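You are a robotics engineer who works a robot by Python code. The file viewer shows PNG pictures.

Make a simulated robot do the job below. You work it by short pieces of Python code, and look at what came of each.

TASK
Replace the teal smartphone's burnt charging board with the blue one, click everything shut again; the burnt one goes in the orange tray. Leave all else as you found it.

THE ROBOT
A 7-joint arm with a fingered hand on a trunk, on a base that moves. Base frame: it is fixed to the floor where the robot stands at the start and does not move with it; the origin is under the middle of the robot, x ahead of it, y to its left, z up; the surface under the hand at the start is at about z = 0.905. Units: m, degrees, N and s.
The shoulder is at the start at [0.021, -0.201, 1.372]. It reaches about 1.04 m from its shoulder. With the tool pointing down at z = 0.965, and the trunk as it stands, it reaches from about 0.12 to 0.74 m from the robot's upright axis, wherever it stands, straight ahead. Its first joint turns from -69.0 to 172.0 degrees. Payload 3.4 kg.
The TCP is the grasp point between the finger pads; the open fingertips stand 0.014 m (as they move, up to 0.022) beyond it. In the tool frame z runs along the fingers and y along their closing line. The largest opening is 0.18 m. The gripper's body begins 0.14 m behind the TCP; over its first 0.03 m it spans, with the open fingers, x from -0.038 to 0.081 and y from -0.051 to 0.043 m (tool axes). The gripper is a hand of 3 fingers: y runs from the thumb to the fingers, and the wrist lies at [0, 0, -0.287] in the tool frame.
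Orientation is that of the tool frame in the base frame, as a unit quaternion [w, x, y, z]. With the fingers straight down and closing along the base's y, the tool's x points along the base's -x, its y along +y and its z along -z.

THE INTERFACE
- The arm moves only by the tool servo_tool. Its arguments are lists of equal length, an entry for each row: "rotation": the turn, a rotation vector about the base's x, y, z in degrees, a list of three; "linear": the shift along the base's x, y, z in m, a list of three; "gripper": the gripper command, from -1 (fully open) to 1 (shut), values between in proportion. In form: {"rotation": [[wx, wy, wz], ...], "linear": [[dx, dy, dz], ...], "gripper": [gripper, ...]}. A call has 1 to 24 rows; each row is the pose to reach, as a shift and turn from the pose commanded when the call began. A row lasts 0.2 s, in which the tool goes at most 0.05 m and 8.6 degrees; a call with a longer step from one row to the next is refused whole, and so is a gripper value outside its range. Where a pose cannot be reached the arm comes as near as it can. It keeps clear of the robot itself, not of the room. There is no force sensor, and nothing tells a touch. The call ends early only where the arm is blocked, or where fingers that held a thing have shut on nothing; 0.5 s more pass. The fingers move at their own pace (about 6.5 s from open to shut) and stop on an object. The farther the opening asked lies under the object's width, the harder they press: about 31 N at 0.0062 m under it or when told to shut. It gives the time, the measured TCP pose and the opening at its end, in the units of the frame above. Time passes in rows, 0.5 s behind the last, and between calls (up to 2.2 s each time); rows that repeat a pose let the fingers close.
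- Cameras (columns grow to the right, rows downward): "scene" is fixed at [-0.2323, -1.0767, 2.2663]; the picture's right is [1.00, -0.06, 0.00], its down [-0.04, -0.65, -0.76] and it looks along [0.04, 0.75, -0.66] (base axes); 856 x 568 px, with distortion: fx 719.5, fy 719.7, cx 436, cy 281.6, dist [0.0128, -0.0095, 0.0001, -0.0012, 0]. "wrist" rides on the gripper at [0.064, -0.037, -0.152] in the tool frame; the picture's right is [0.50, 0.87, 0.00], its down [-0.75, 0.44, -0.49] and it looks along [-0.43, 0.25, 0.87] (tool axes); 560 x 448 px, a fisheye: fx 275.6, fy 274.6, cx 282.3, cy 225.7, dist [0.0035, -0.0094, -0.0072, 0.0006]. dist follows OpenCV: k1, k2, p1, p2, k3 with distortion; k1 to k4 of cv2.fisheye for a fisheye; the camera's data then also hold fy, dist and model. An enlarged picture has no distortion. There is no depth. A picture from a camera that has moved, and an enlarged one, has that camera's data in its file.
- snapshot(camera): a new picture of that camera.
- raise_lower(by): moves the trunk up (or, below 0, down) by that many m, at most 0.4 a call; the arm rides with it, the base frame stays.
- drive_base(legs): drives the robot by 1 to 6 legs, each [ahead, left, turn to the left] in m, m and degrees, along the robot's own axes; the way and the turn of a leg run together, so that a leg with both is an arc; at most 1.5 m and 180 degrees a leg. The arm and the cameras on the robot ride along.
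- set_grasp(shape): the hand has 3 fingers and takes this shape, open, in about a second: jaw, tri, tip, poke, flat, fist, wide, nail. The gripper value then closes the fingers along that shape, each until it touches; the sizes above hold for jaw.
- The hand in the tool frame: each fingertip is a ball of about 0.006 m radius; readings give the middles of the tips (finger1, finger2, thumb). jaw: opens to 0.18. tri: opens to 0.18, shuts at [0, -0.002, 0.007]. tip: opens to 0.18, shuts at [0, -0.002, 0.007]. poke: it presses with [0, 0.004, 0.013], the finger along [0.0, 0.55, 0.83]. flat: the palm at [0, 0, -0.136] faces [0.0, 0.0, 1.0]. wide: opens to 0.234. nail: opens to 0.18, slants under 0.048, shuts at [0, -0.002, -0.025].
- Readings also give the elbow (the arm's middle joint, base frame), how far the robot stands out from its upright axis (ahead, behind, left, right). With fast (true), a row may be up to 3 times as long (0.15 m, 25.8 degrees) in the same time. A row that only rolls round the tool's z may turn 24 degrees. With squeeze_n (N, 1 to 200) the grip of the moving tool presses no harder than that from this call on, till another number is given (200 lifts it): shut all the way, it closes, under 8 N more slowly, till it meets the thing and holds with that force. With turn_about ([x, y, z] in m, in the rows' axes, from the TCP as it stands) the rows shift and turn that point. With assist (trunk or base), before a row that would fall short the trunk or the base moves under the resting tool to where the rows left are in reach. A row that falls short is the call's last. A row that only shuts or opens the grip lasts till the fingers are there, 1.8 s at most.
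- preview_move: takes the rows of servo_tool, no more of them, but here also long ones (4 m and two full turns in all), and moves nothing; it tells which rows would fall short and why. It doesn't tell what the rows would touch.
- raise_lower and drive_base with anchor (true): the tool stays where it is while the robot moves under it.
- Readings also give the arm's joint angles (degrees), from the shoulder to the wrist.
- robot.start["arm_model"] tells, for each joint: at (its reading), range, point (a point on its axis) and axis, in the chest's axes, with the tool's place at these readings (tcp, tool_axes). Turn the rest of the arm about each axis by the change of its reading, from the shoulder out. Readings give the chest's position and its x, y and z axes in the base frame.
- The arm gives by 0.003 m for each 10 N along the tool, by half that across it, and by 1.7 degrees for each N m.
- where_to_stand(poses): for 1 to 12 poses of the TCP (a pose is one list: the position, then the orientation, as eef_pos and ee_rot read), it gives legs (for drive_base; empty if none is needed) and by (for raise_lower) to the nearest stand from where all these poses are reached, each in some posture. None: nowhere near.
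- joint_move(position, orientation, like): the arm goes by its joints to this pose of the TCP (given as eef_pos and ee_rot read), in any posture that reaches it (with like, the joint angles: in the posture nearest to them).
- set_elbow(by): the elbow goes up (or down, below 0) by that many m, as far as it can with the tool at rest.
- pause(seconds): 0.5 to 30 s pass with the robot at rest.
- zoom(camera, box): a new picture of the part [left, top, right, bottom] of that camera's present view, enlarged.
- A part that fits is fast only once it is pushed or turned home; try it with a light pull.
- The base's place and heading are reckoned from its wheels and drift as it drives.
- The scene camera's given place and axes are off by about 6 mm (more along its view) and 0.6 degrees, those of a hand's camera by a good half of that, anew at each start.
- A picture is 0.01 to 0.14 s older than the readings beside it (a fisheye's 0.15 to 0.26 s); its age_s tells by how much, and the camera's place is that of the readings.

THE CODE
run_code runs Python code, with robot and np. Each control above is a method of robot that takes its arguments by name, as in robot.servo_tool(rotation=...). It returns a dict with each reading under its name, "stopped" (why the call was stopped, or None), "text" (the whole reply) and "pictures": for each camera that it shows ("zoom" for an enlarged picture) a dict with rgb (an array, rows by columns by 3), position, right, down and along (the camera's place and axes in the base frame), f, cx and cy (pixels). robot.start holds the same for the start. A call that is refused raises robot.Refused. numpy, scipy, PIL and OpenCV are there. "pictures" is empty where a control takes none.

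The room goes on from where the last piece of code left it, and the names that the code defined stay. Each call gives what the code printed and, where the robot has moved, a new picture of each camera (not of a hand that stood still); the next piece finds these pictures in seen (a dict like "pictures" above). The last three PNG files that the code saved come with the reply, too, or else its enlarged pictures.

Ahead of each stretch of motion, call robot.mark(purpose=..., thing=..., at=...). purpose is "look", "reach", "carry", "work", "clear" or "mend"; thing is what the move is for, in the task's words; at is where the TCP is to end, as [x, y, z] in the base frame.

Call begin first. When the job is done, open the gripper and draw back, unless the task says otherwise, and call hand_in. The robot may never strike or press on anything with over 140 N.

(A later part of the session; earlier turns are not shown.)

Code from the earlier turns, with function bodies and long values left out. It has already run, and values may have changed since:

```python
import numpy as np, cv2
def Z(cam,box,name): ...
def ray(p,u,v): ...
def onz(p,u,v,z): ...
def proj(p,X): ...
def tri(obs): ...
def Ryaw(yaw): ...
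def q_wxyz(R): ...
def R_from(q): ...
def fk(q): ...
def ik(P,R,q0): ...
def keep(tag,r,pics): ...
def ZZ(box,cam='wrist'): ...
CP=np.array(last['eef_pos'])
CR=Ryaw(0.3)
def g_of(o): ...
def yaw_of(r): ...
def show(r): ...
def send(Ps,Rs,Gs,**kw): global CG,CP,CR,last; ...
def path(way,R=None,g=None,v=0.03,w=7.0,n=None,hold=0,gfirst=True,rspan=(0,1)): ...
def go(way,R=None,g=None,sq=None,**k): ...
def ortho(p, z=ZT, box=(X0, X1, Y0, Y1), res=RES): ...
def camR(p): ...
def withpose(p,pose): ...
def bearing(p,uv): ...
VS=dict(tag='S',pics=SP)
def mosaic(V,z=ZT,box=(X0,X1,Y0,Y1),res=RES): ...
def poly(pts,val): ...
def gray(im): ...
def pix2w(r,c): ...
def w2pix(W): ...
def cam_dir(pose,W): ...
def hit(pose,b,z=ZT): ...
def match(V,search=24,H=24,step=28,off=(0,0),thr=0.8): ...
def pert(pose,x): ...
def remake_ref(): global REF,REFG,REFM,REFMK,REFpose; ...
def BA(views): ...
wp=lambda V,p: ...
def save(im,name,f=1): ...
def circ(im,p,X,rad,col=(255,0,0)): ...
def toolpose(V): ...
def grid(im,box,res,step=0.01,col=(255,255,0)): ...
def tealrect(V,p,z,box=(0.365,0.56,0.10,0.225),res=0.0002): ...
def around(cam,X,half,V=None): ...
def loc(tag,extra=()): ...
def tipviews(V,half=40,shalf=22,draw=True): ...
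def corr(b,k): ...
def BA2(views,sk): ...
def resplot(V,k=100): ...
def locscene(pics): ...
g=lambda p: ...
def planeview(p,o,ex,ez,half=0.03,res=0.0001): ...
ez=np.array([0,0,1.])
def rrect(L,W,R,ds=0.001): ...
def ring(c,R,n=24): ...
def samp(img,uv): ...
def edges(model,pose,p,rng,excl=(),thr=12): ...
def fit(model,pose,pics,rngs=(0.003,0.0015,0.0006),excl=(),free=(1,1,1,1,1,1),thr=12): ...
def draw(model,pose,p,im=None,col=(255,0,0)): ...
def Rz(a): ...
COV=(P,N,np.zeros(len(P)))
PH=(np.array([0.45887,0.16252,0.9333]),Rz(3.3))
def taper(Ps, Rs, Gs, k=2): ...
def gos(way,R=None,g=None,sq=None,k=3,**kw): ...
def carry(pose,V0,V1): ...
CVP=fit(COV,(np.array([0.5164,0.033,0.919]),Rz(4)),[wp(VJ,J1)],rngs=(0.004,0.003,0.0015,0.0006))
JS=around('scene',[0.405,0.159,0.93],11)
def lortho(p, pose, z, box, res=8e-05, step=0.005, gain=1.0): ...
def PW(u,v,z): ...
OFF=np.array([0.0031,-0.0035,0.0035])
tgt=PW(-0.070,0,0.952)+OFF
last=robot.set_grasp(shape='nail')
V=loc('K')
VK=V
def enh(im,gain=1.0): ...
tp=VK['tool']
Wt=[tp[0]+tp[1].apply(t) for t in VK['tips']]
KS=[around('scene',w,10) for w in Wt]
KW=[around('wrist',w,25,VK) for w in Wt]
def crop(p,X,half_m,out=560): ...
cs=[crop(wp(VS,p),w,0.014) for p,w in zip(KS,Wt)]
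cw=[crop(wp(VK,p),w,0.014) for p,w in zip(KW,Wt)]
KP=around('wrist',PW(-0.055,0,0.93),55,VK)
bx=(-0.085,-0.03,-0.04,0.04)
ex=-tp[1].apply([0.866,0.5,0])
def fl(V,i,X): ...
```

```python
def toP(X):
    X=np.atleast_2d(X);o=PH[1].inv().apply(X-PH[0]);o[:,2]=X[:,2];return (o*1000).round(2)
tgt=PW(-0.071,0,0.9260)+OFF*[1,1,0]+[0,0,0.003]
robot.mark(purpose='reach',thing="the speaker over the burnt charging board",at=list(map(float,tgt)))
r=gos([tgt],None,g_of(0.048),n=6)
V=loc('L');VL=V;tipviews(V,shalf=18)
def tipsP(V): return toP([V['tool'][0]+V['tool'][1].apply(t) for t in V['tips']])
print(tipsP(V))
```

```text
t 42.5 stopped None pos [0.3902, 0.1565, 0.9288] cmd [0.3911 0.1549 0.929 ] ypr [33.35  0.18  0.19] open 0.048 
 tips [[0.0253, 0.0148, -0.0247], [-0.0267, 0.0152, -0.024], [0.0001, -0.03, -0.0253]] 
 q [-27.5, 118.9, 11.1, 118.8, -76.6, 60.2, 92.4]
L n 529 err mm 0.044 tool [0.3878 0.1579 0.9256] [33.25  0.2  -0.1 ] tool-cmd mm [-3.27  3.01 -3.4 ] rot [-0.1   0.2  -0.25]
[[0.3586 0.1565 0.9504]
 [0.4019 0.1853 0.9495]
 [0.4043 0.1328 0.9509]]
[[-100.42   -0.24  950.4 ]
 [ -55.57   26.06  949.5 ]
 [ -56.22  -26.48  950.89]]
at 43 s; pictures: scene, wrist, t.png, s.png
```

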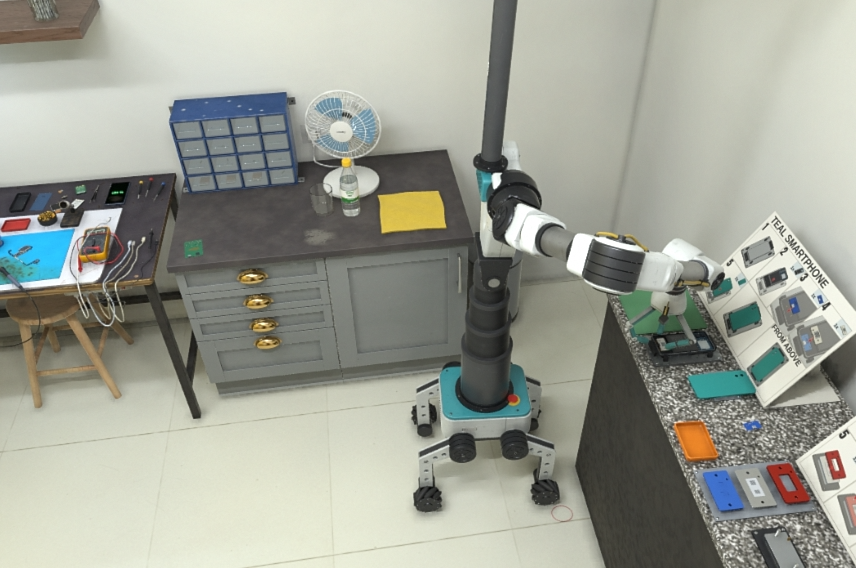

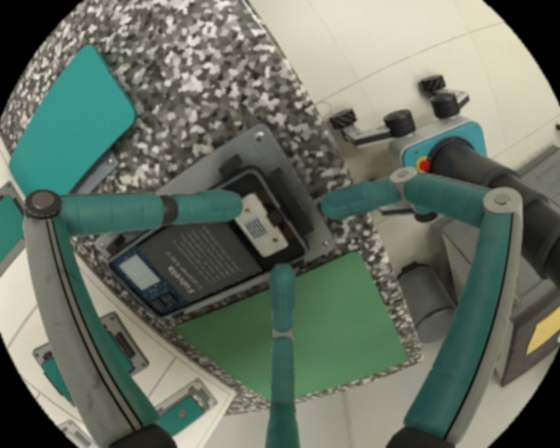

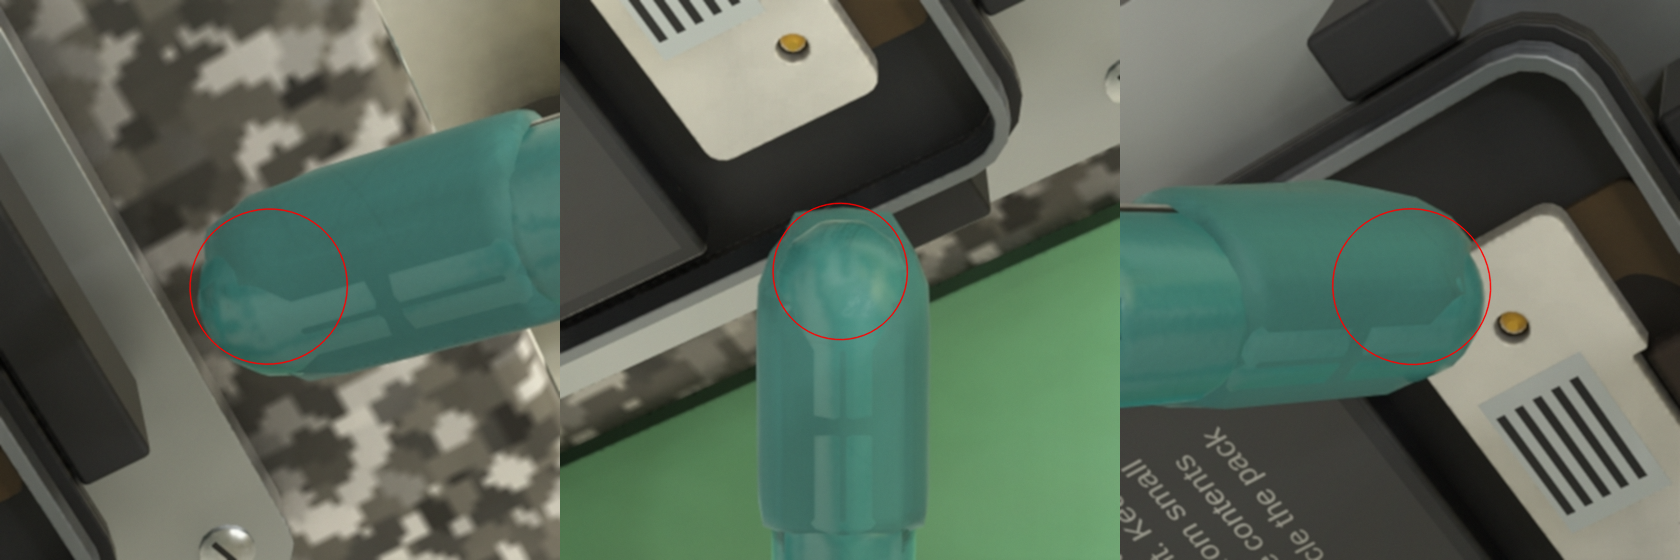

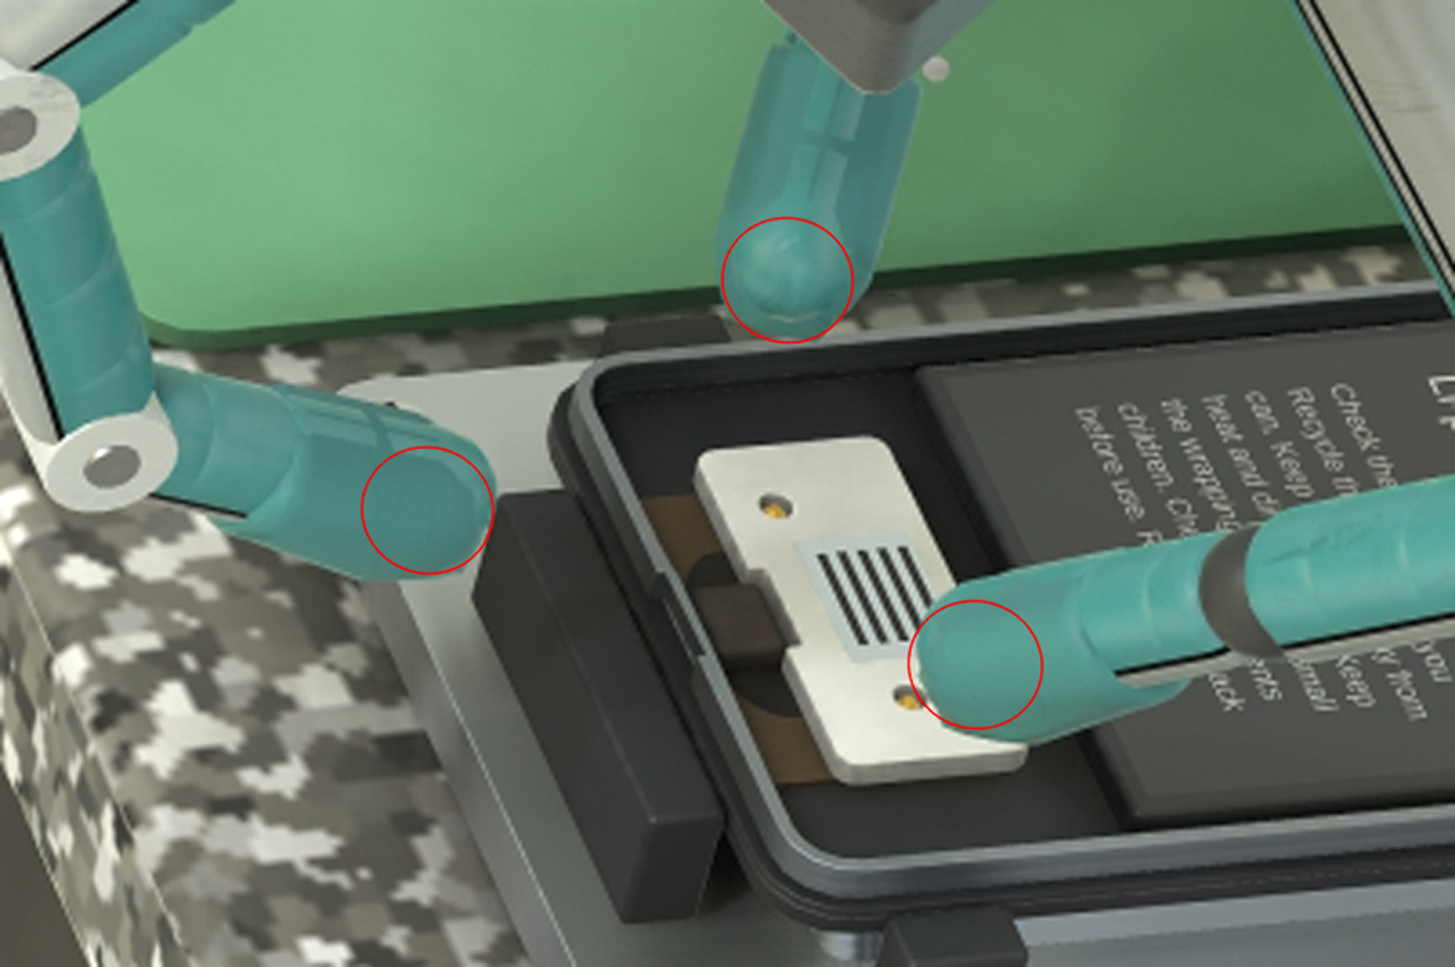

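```python
def tipcrops(V,half=0.014,name='t'):
    tp=V['tool'];Wt=[tp[0]+tp[1].apply(t) for t in V['tips']]
    cs=[crop(wp(VS,around('scene',w,10)),w,half) for w in Wt];cw=[crop(wp(V,around('wrist',w,half*2000,V)),w,half) for w in Wt]
    V['cs']=cs;V['cw']=cw
    save(np.vstack([np.hstack([enh(c['rgb']) for c in cs]),np.hstack([enh(c['rgb']) for c in cw])]),name)
tipcrops(VL,name='l')
VL['fing']=[ZZ([150,160,270,250]),ZZ([230,240,340,350]),ZZ([310,150,430,240])]
r=gos([CP+[0,0.0002,-0.016]],n=6)
V=loc('M');VM=V;tipviews(V,shalf=18);print(tipsP(V))
```

```text
t 44.4 stopped None pos [0.389, 0.1573, 0.9142] cmd [0.3911 0.1551 0.913 ] ypr [33.35  0.18  0.19] open 0.048 
 tips [[0.0253, 0.0148, -0.0247], [-0.0267, 0.0152, -0.024], [0.0001, -0.03, -0.0253]] 
 q [-30.1, 119.3, 11.2, 118.6, -77.8, 58.0, 93.2]
M n 459 err mm 0.033 tool [0.388  0.1583 0.9102] [33.26  0.14 -0.11] tool-cmd mm [-3.11  3.18 -2.8 ] rot [-0.11  0.14 -0.24]
[[0.3588 0.1569 0.935 ]
 [0.402  0.1857 0.9341]
 [0.4044 0.1332 0.9355]]
[[-100.26    0.11  934.98]
 [ -55.41   26.43  934.11]
 [ -56.06  -26.12  935.51]]
at 44 s; pictures: scene, wrist, l.png, t.png, s.png
```

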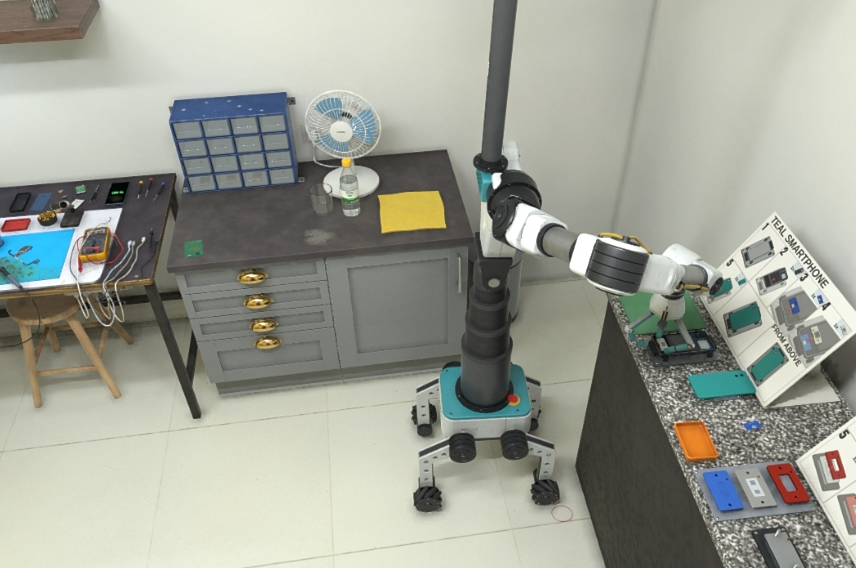

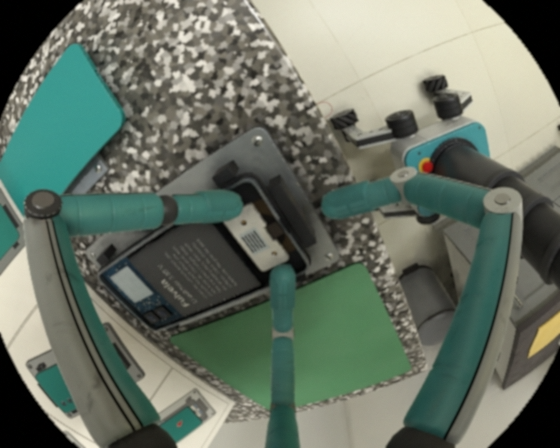

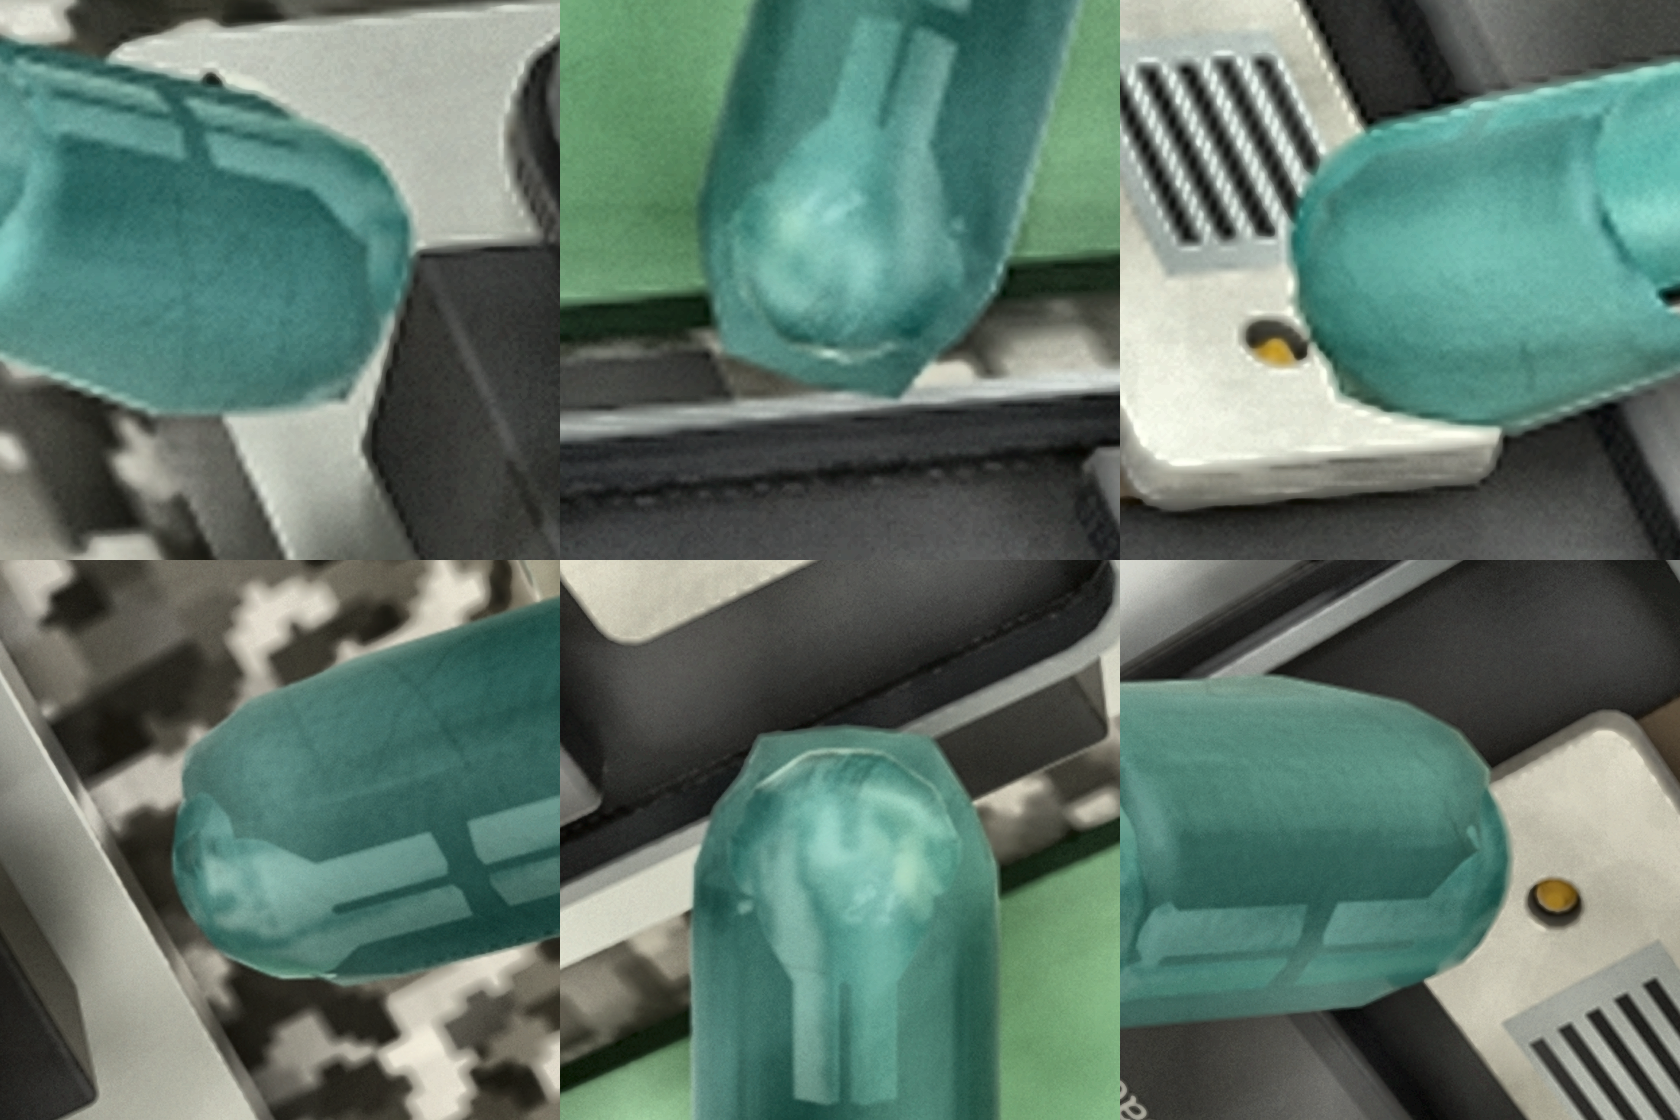

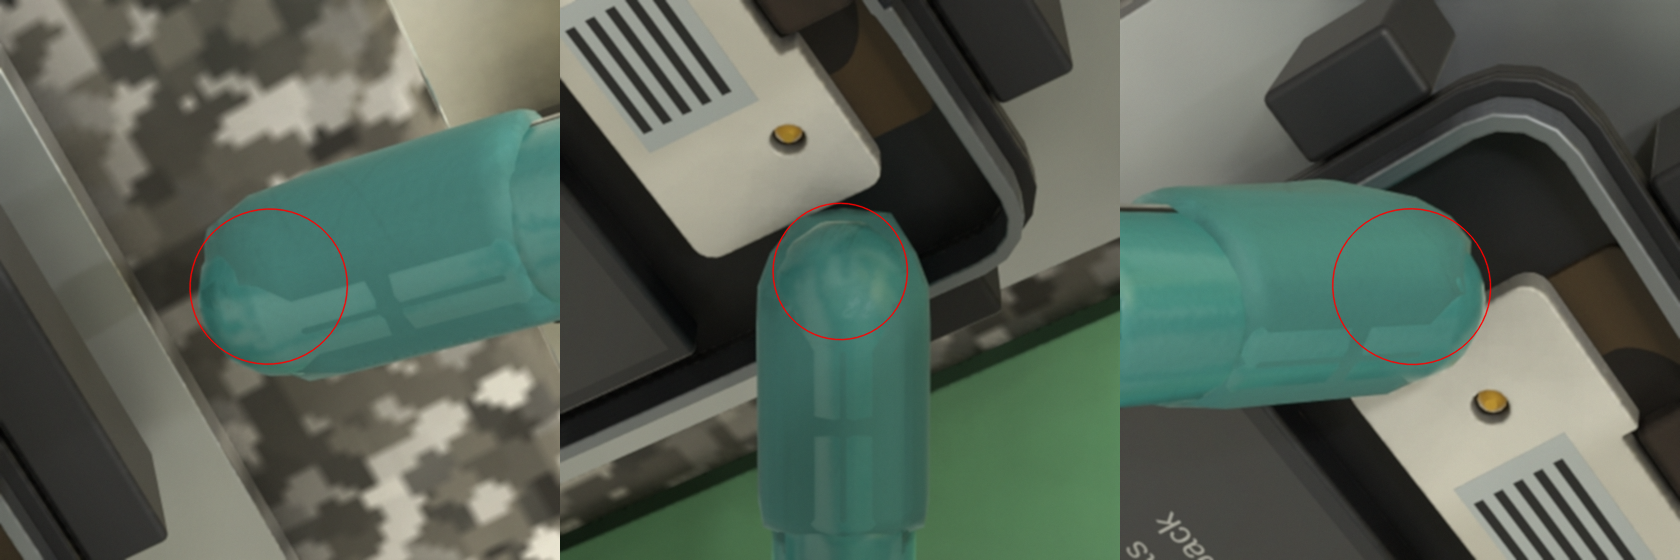

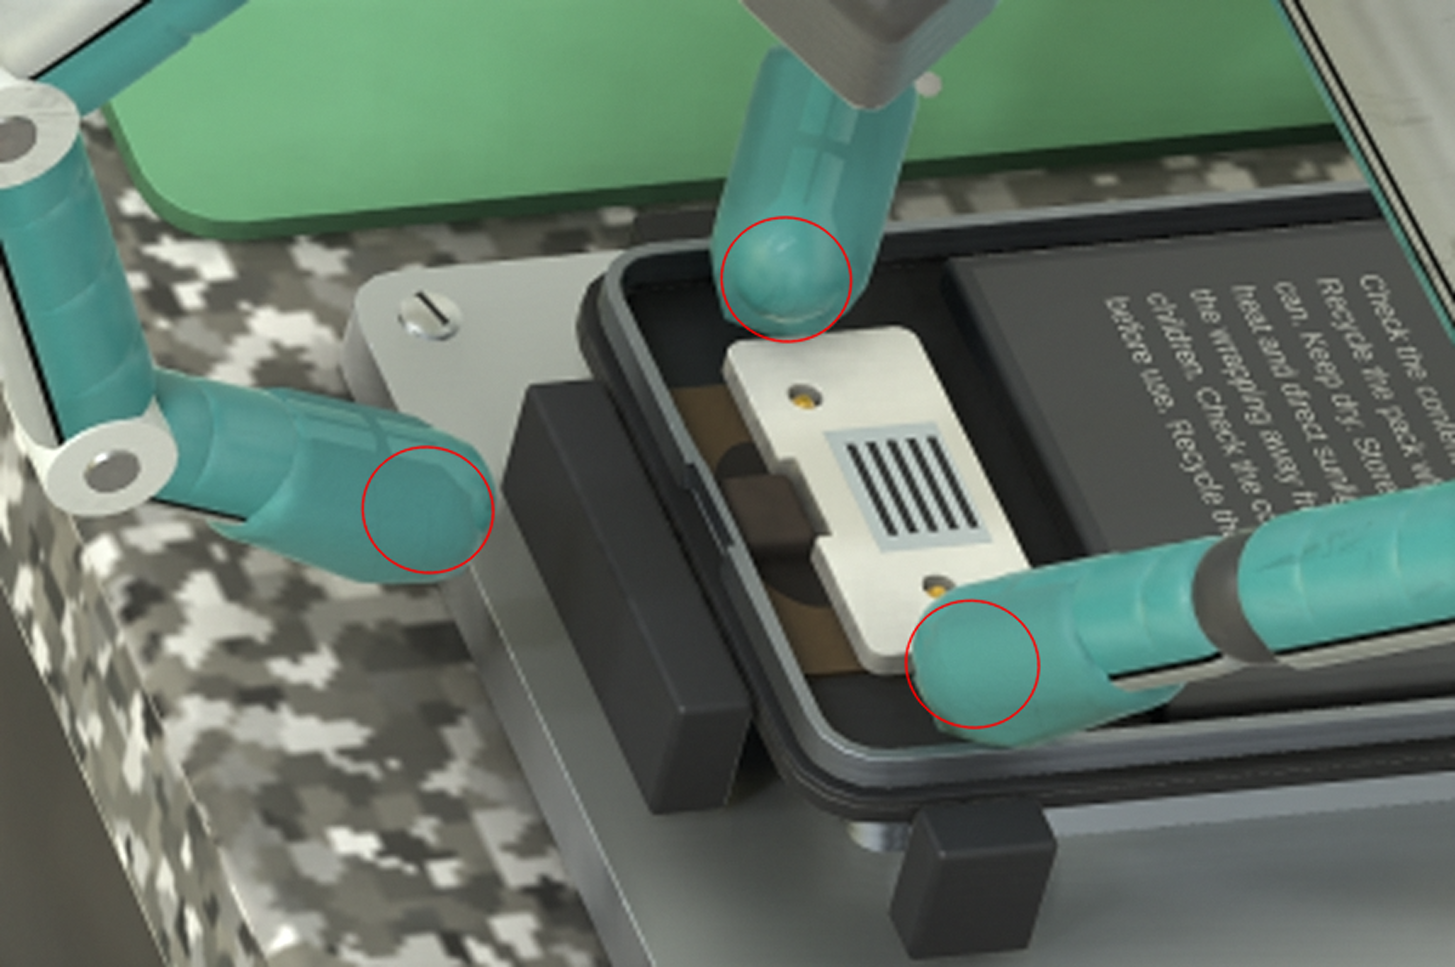

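```python
r=gos([CP+[0,0,-0.002]],n=2,k=2)
V=loc('N');VN=V;tipcrops(V);print(tipsP(V))
VN['fing']=[ZZ([150,160,270,250]),ZZ([230,240,340,350]),ZZ([310,150,430,240])]
save(np.hstack([cv2.addWeighted(a['rgb'],.5,255-b['rgb'],.5,0) for a,b in zip(VL['fing'],VN['fing'])]),'s')
```

```text
t 45.3 stopped None pos [0.3897, 0.1572, 0.9124] cmd [0.3911 0.1551 0.911 ] ypr [33.35  0.07  0.22] open 0.0481 
 tips [[0.0253, 0.0148, -0.0247], [-0.0261, 0.0146, -0.026], [0.0001, -0.03, -0.0253]] 
 q [-30.3, 119.2, 11.2, 118.6, -77.9, 57.8, 93.2]
N n 455 err mm 0.033 tool [0.3879 0.1584 0.909 ] [33.26  0.12 -0.07] tool-cmd mm [-3.23  3.27 -1.98] rot [-0.07  0.12 -0.24]
[[-100.39    0.19  933.79]
 [ -55.75   25.69  934.97]
 [ -56.18  -26.03  934.32]]
at 45 s; pictures: scene, wrist, t.png, s.png
```

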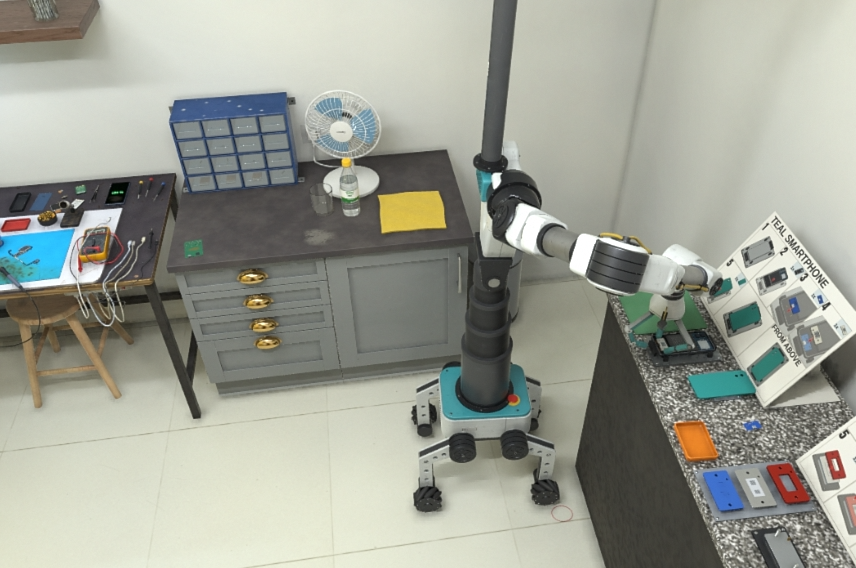

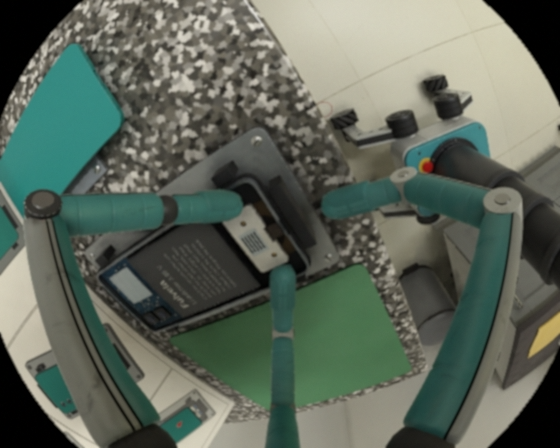

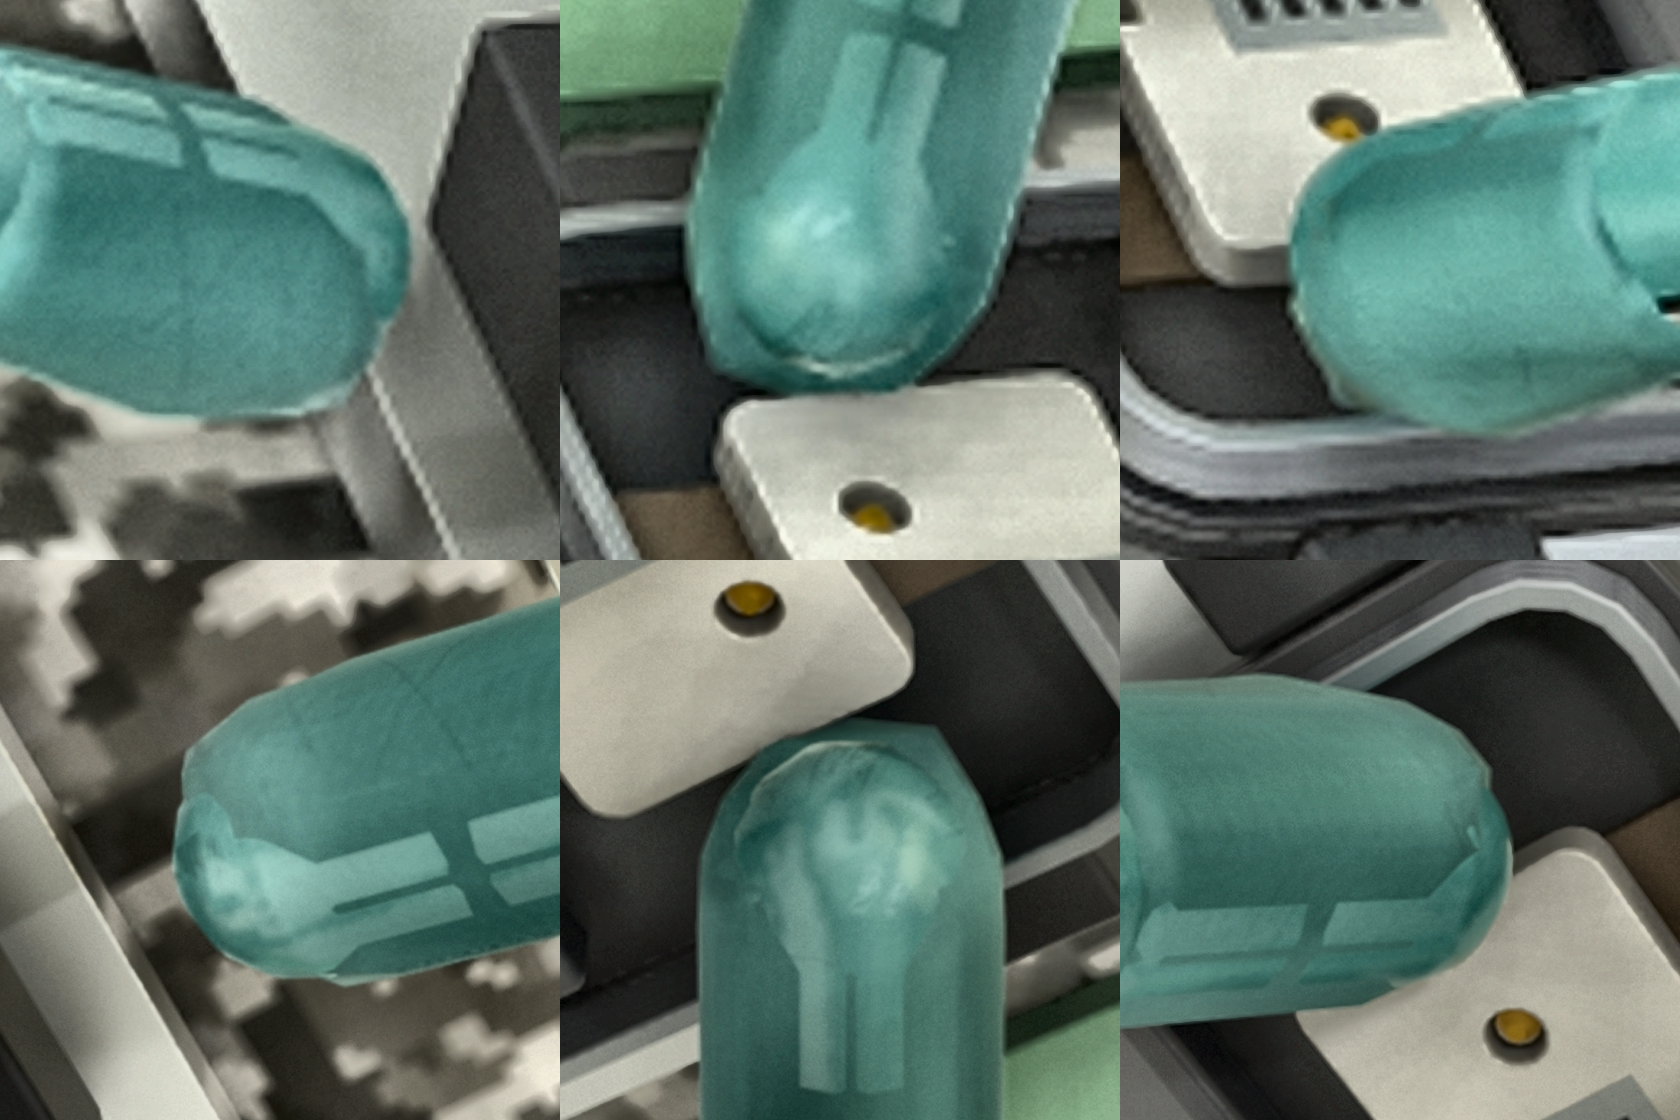

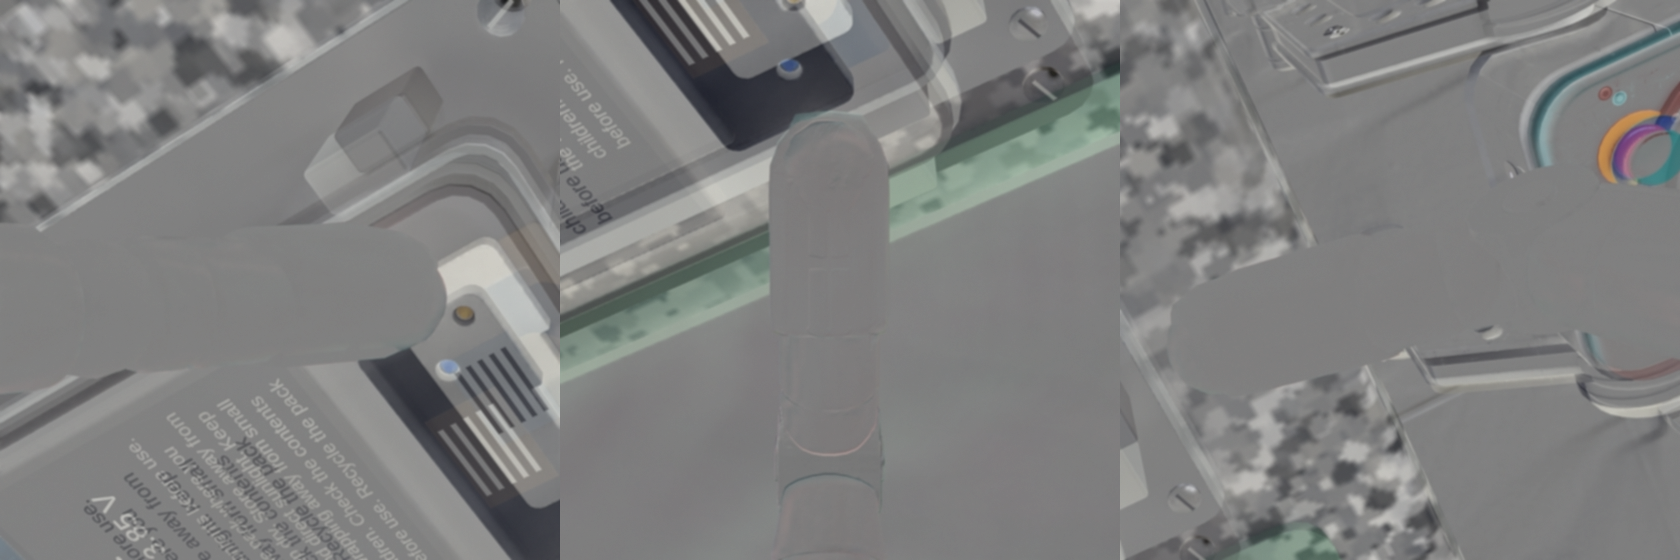

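```python
P1=CP+[0,0,-0.0005]
r=send([P1,P1],[CR]*2,[g_of(0.036)]*2,squeeze_n=8)
V=loc('O');VO=V;tipcrops(V);print(tipsP(V))
```

```text
t 46.5 stopped None pos [0.3903, 0.1568, 0.9124] cmd [0.3911 0.1551 0.9105] ypr [33.24  0.1   0.33] open 0.0402 
 tips [[0.0159, 0.0093, -0.0277], [-0.0237, 0.0165, -0.0259], [-0.0006, -0.0257, -0.0259]] 
 q [-30.4, 119.3, 11.3, 118.4, -77.8, 57.7, 93.1]
O n 449 err mm 0.033 tool [0.3887 0.1586 0.9082] [33.17  0.1   0.06] tool-cmd mm [-2.43  3.48 -2.33] rot [ 0.06  0.1  -0.33]
[[-88.7    0.26 935.9 ]
 [-57.94  26.22 934.08]
 [-56.96 -21.87 934.03]]
at 47 s; pictures: scene, wrist, t.png
```

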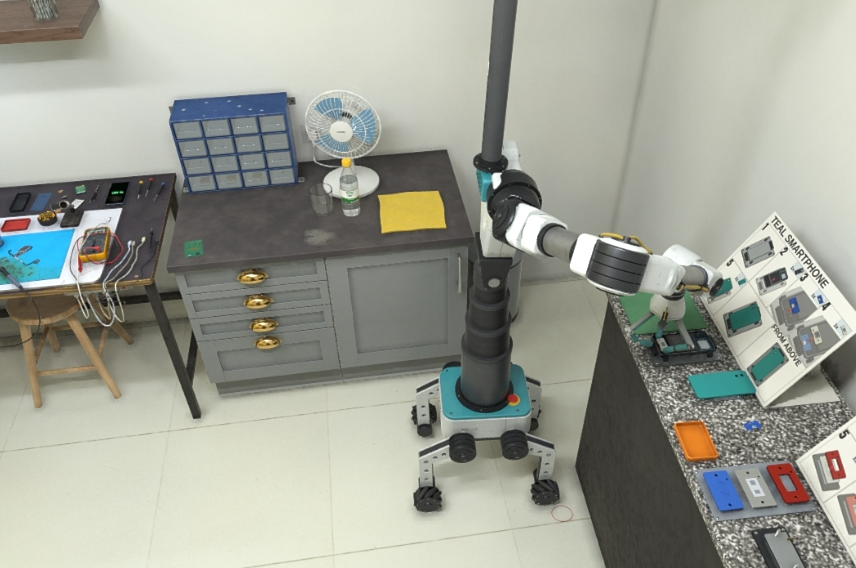

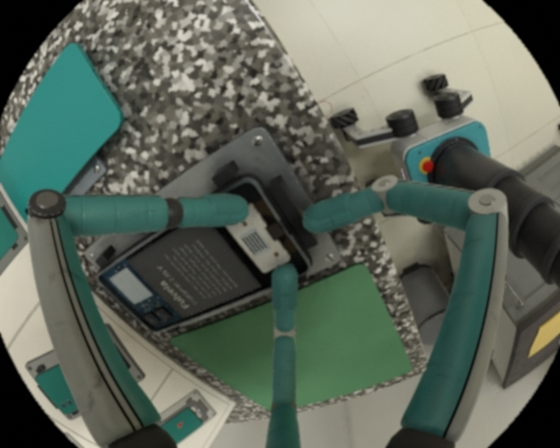

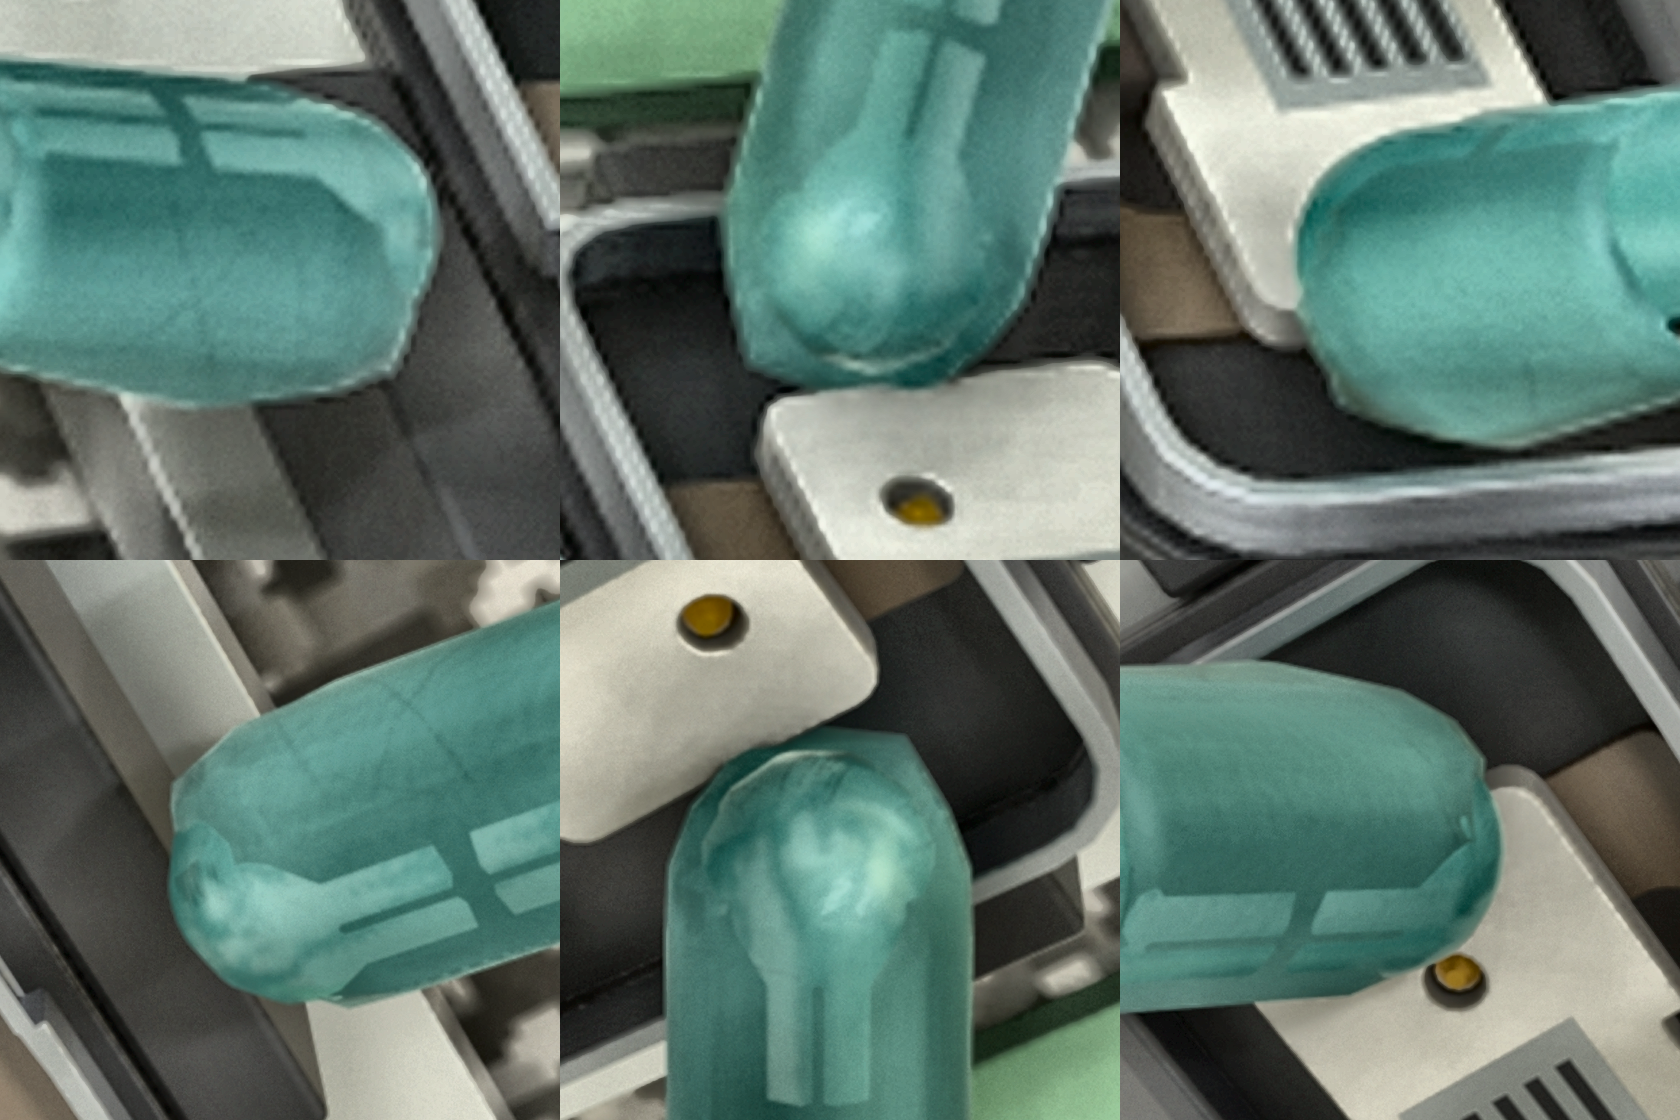

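```python
for V,i,a,b in [(VL,2,(222,396),(339,170)),(VN,2,(214,404),(339,168)),(VO,2,(215,400),(332,160)),(VL,1,(163,351),(374,177)),(VL,1,(340,398),(201,174)),(VN,1,(152,368),(376,167)),(VO,1,(192,367),(347,174)),(VL,0,(347,398),(186,190)),(VL,0,(347,398),(222,152))]:
    X,e=tri([(V['cs'][i],*a),(V['cw'][i],*b)]);print(V['tag'],i,toP(X),np.round(np.array(e)*1e3,2),fl(V,i,X))
p=around('wrist',PW(-0.058,0,0.932),50,VO)
save(np.hstack([lortho(wp(VO,p),PH,0.9322,bx,gain=1.4),lortho(wp(VS,around('scene',[0.405,0.159,0.93],13)),PH,0.9322,bx,gain=1.2)]),'o')
```

```text
L 2 [[-59.26 -28.29 944.69]] [0.63 0.63] r 30.0 lat 3.6 z -19.1 | rel. ball: in -0.0 down 6.2
N 2 [[-59.21 -27.68 927.36]] [0.43 0.43] r 29.9 lat 3.5 z -18.3 | rel. ball: in 0.1 down 7.0
O 2 [[-60.43 -24.3  928.27]] [0.4 0.4] r 26.1 lat 3.6 z -20.1 | rel. ball: in -0.4 down 5.8
L 1 [[-61.72  24.57 946.8 ]] [0.13 0.13] r 26.4 lat -4.4 z -21.3 | rel. ball: in 4.4 down 2.7
L 1 [[-54.55  19.64 947.51]] [0.17 0.17] r 25.7 lat 4.3 z -22.0 | rel. ball: in 5.0 down 2.0
N 1 [[-61.34  25.68 929.43]] [0.07 0.07] r 27.1 lat -4.4 z -20.5 | rel. ball: in 2.8 down 5.5
O 1 [[-62.59  24.51 930.35]] [0.25 0.25] r 25.0 lat -5.6 z -22.2 | rel. ball: in 3.8 down 3.7
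L 0 [[-98.21  -5.56 947.17]] [0.04 0.04] r 27.1 lat -5.1 z -21.5 | rel. ball: in 2.2 down 3.2
L 0 [[-100.55   -8.76  951.24]] [0.58 0.58] r 29.4 lat -8.4 z -25.5 | rel. ball: in -0.1 down -0.8
at 47 s; pictures: o.png
```

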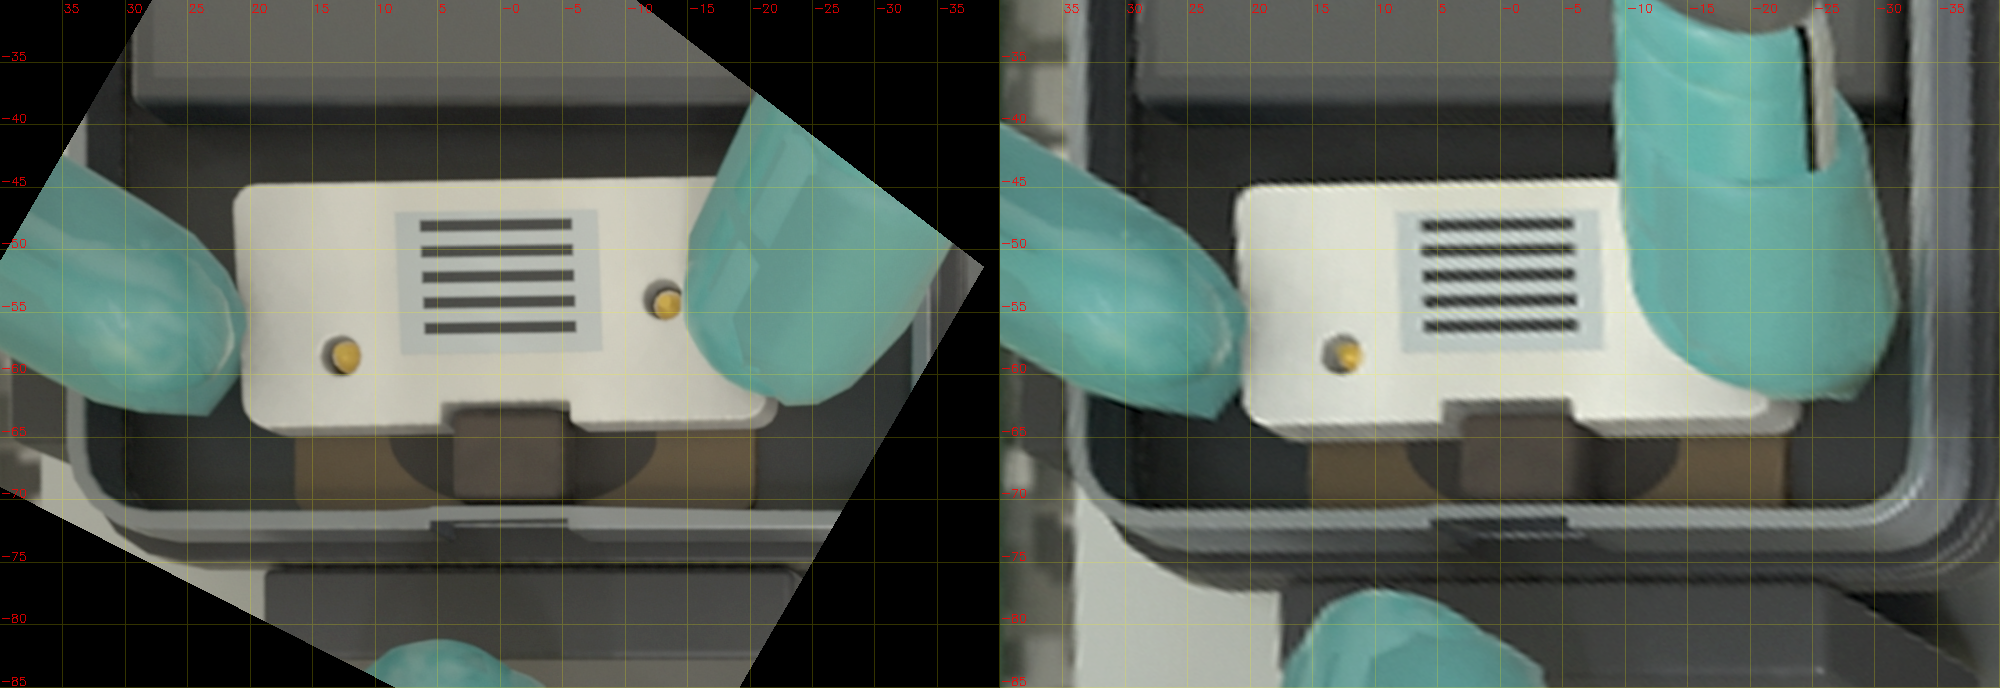

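```python
robot.mark(purpose='work',thing="the speaker over the burnt charging board",at=list(map(float,CP+[0,0,0.014])))
r=gos([CP+[0,0,0.014]],n=8,k=2)
V=loc('P');VP=V;tipcrops(V);print(tipsP(V))
def both(V,X,wh=55,sh=13):
    a=around('wrist',X,wh,V);b=around('scene',X,sh);V['w1']=a;V['s1']=b
    save(np.hstack([a['rgb'],b['rgb'][:560]]),'s',1.35);return wp(V,a),wp(VS,b)
both(V,PW(-0.058,0,0.942));
```

```text
t 48.6 stopped None pos [0.3893, 0.1573, 0.9248] cmd [0.3911 0.1551 0.9245] ypr [33.35  0.21  0.3 ] open 0.0394 
 tips [[0.0159, 0.0093, -0.0277], [-0.0227, 0.0161, -0.0252], [-0.0008, -0.0255, -0.0247]] 
 q [-28.3, 119.1, 11.1, 118.8, -76.9, 59.4, 92.7]
P n 509 err mm 0.04 tool [0.3877 0.1587 0.9209] [33.24  0.16 -0.08] tool-cmd mm [-3.4   3.53 -3.59] rot [-0.08  0.16 -0.26]
[[-89.63   0.4  948.66]
 [-59.58  25.55 946.04]
 [-57.79 -21.42 945.6 ]]
at 49 s; pictures: scene, wrist, t.png, s.png
```

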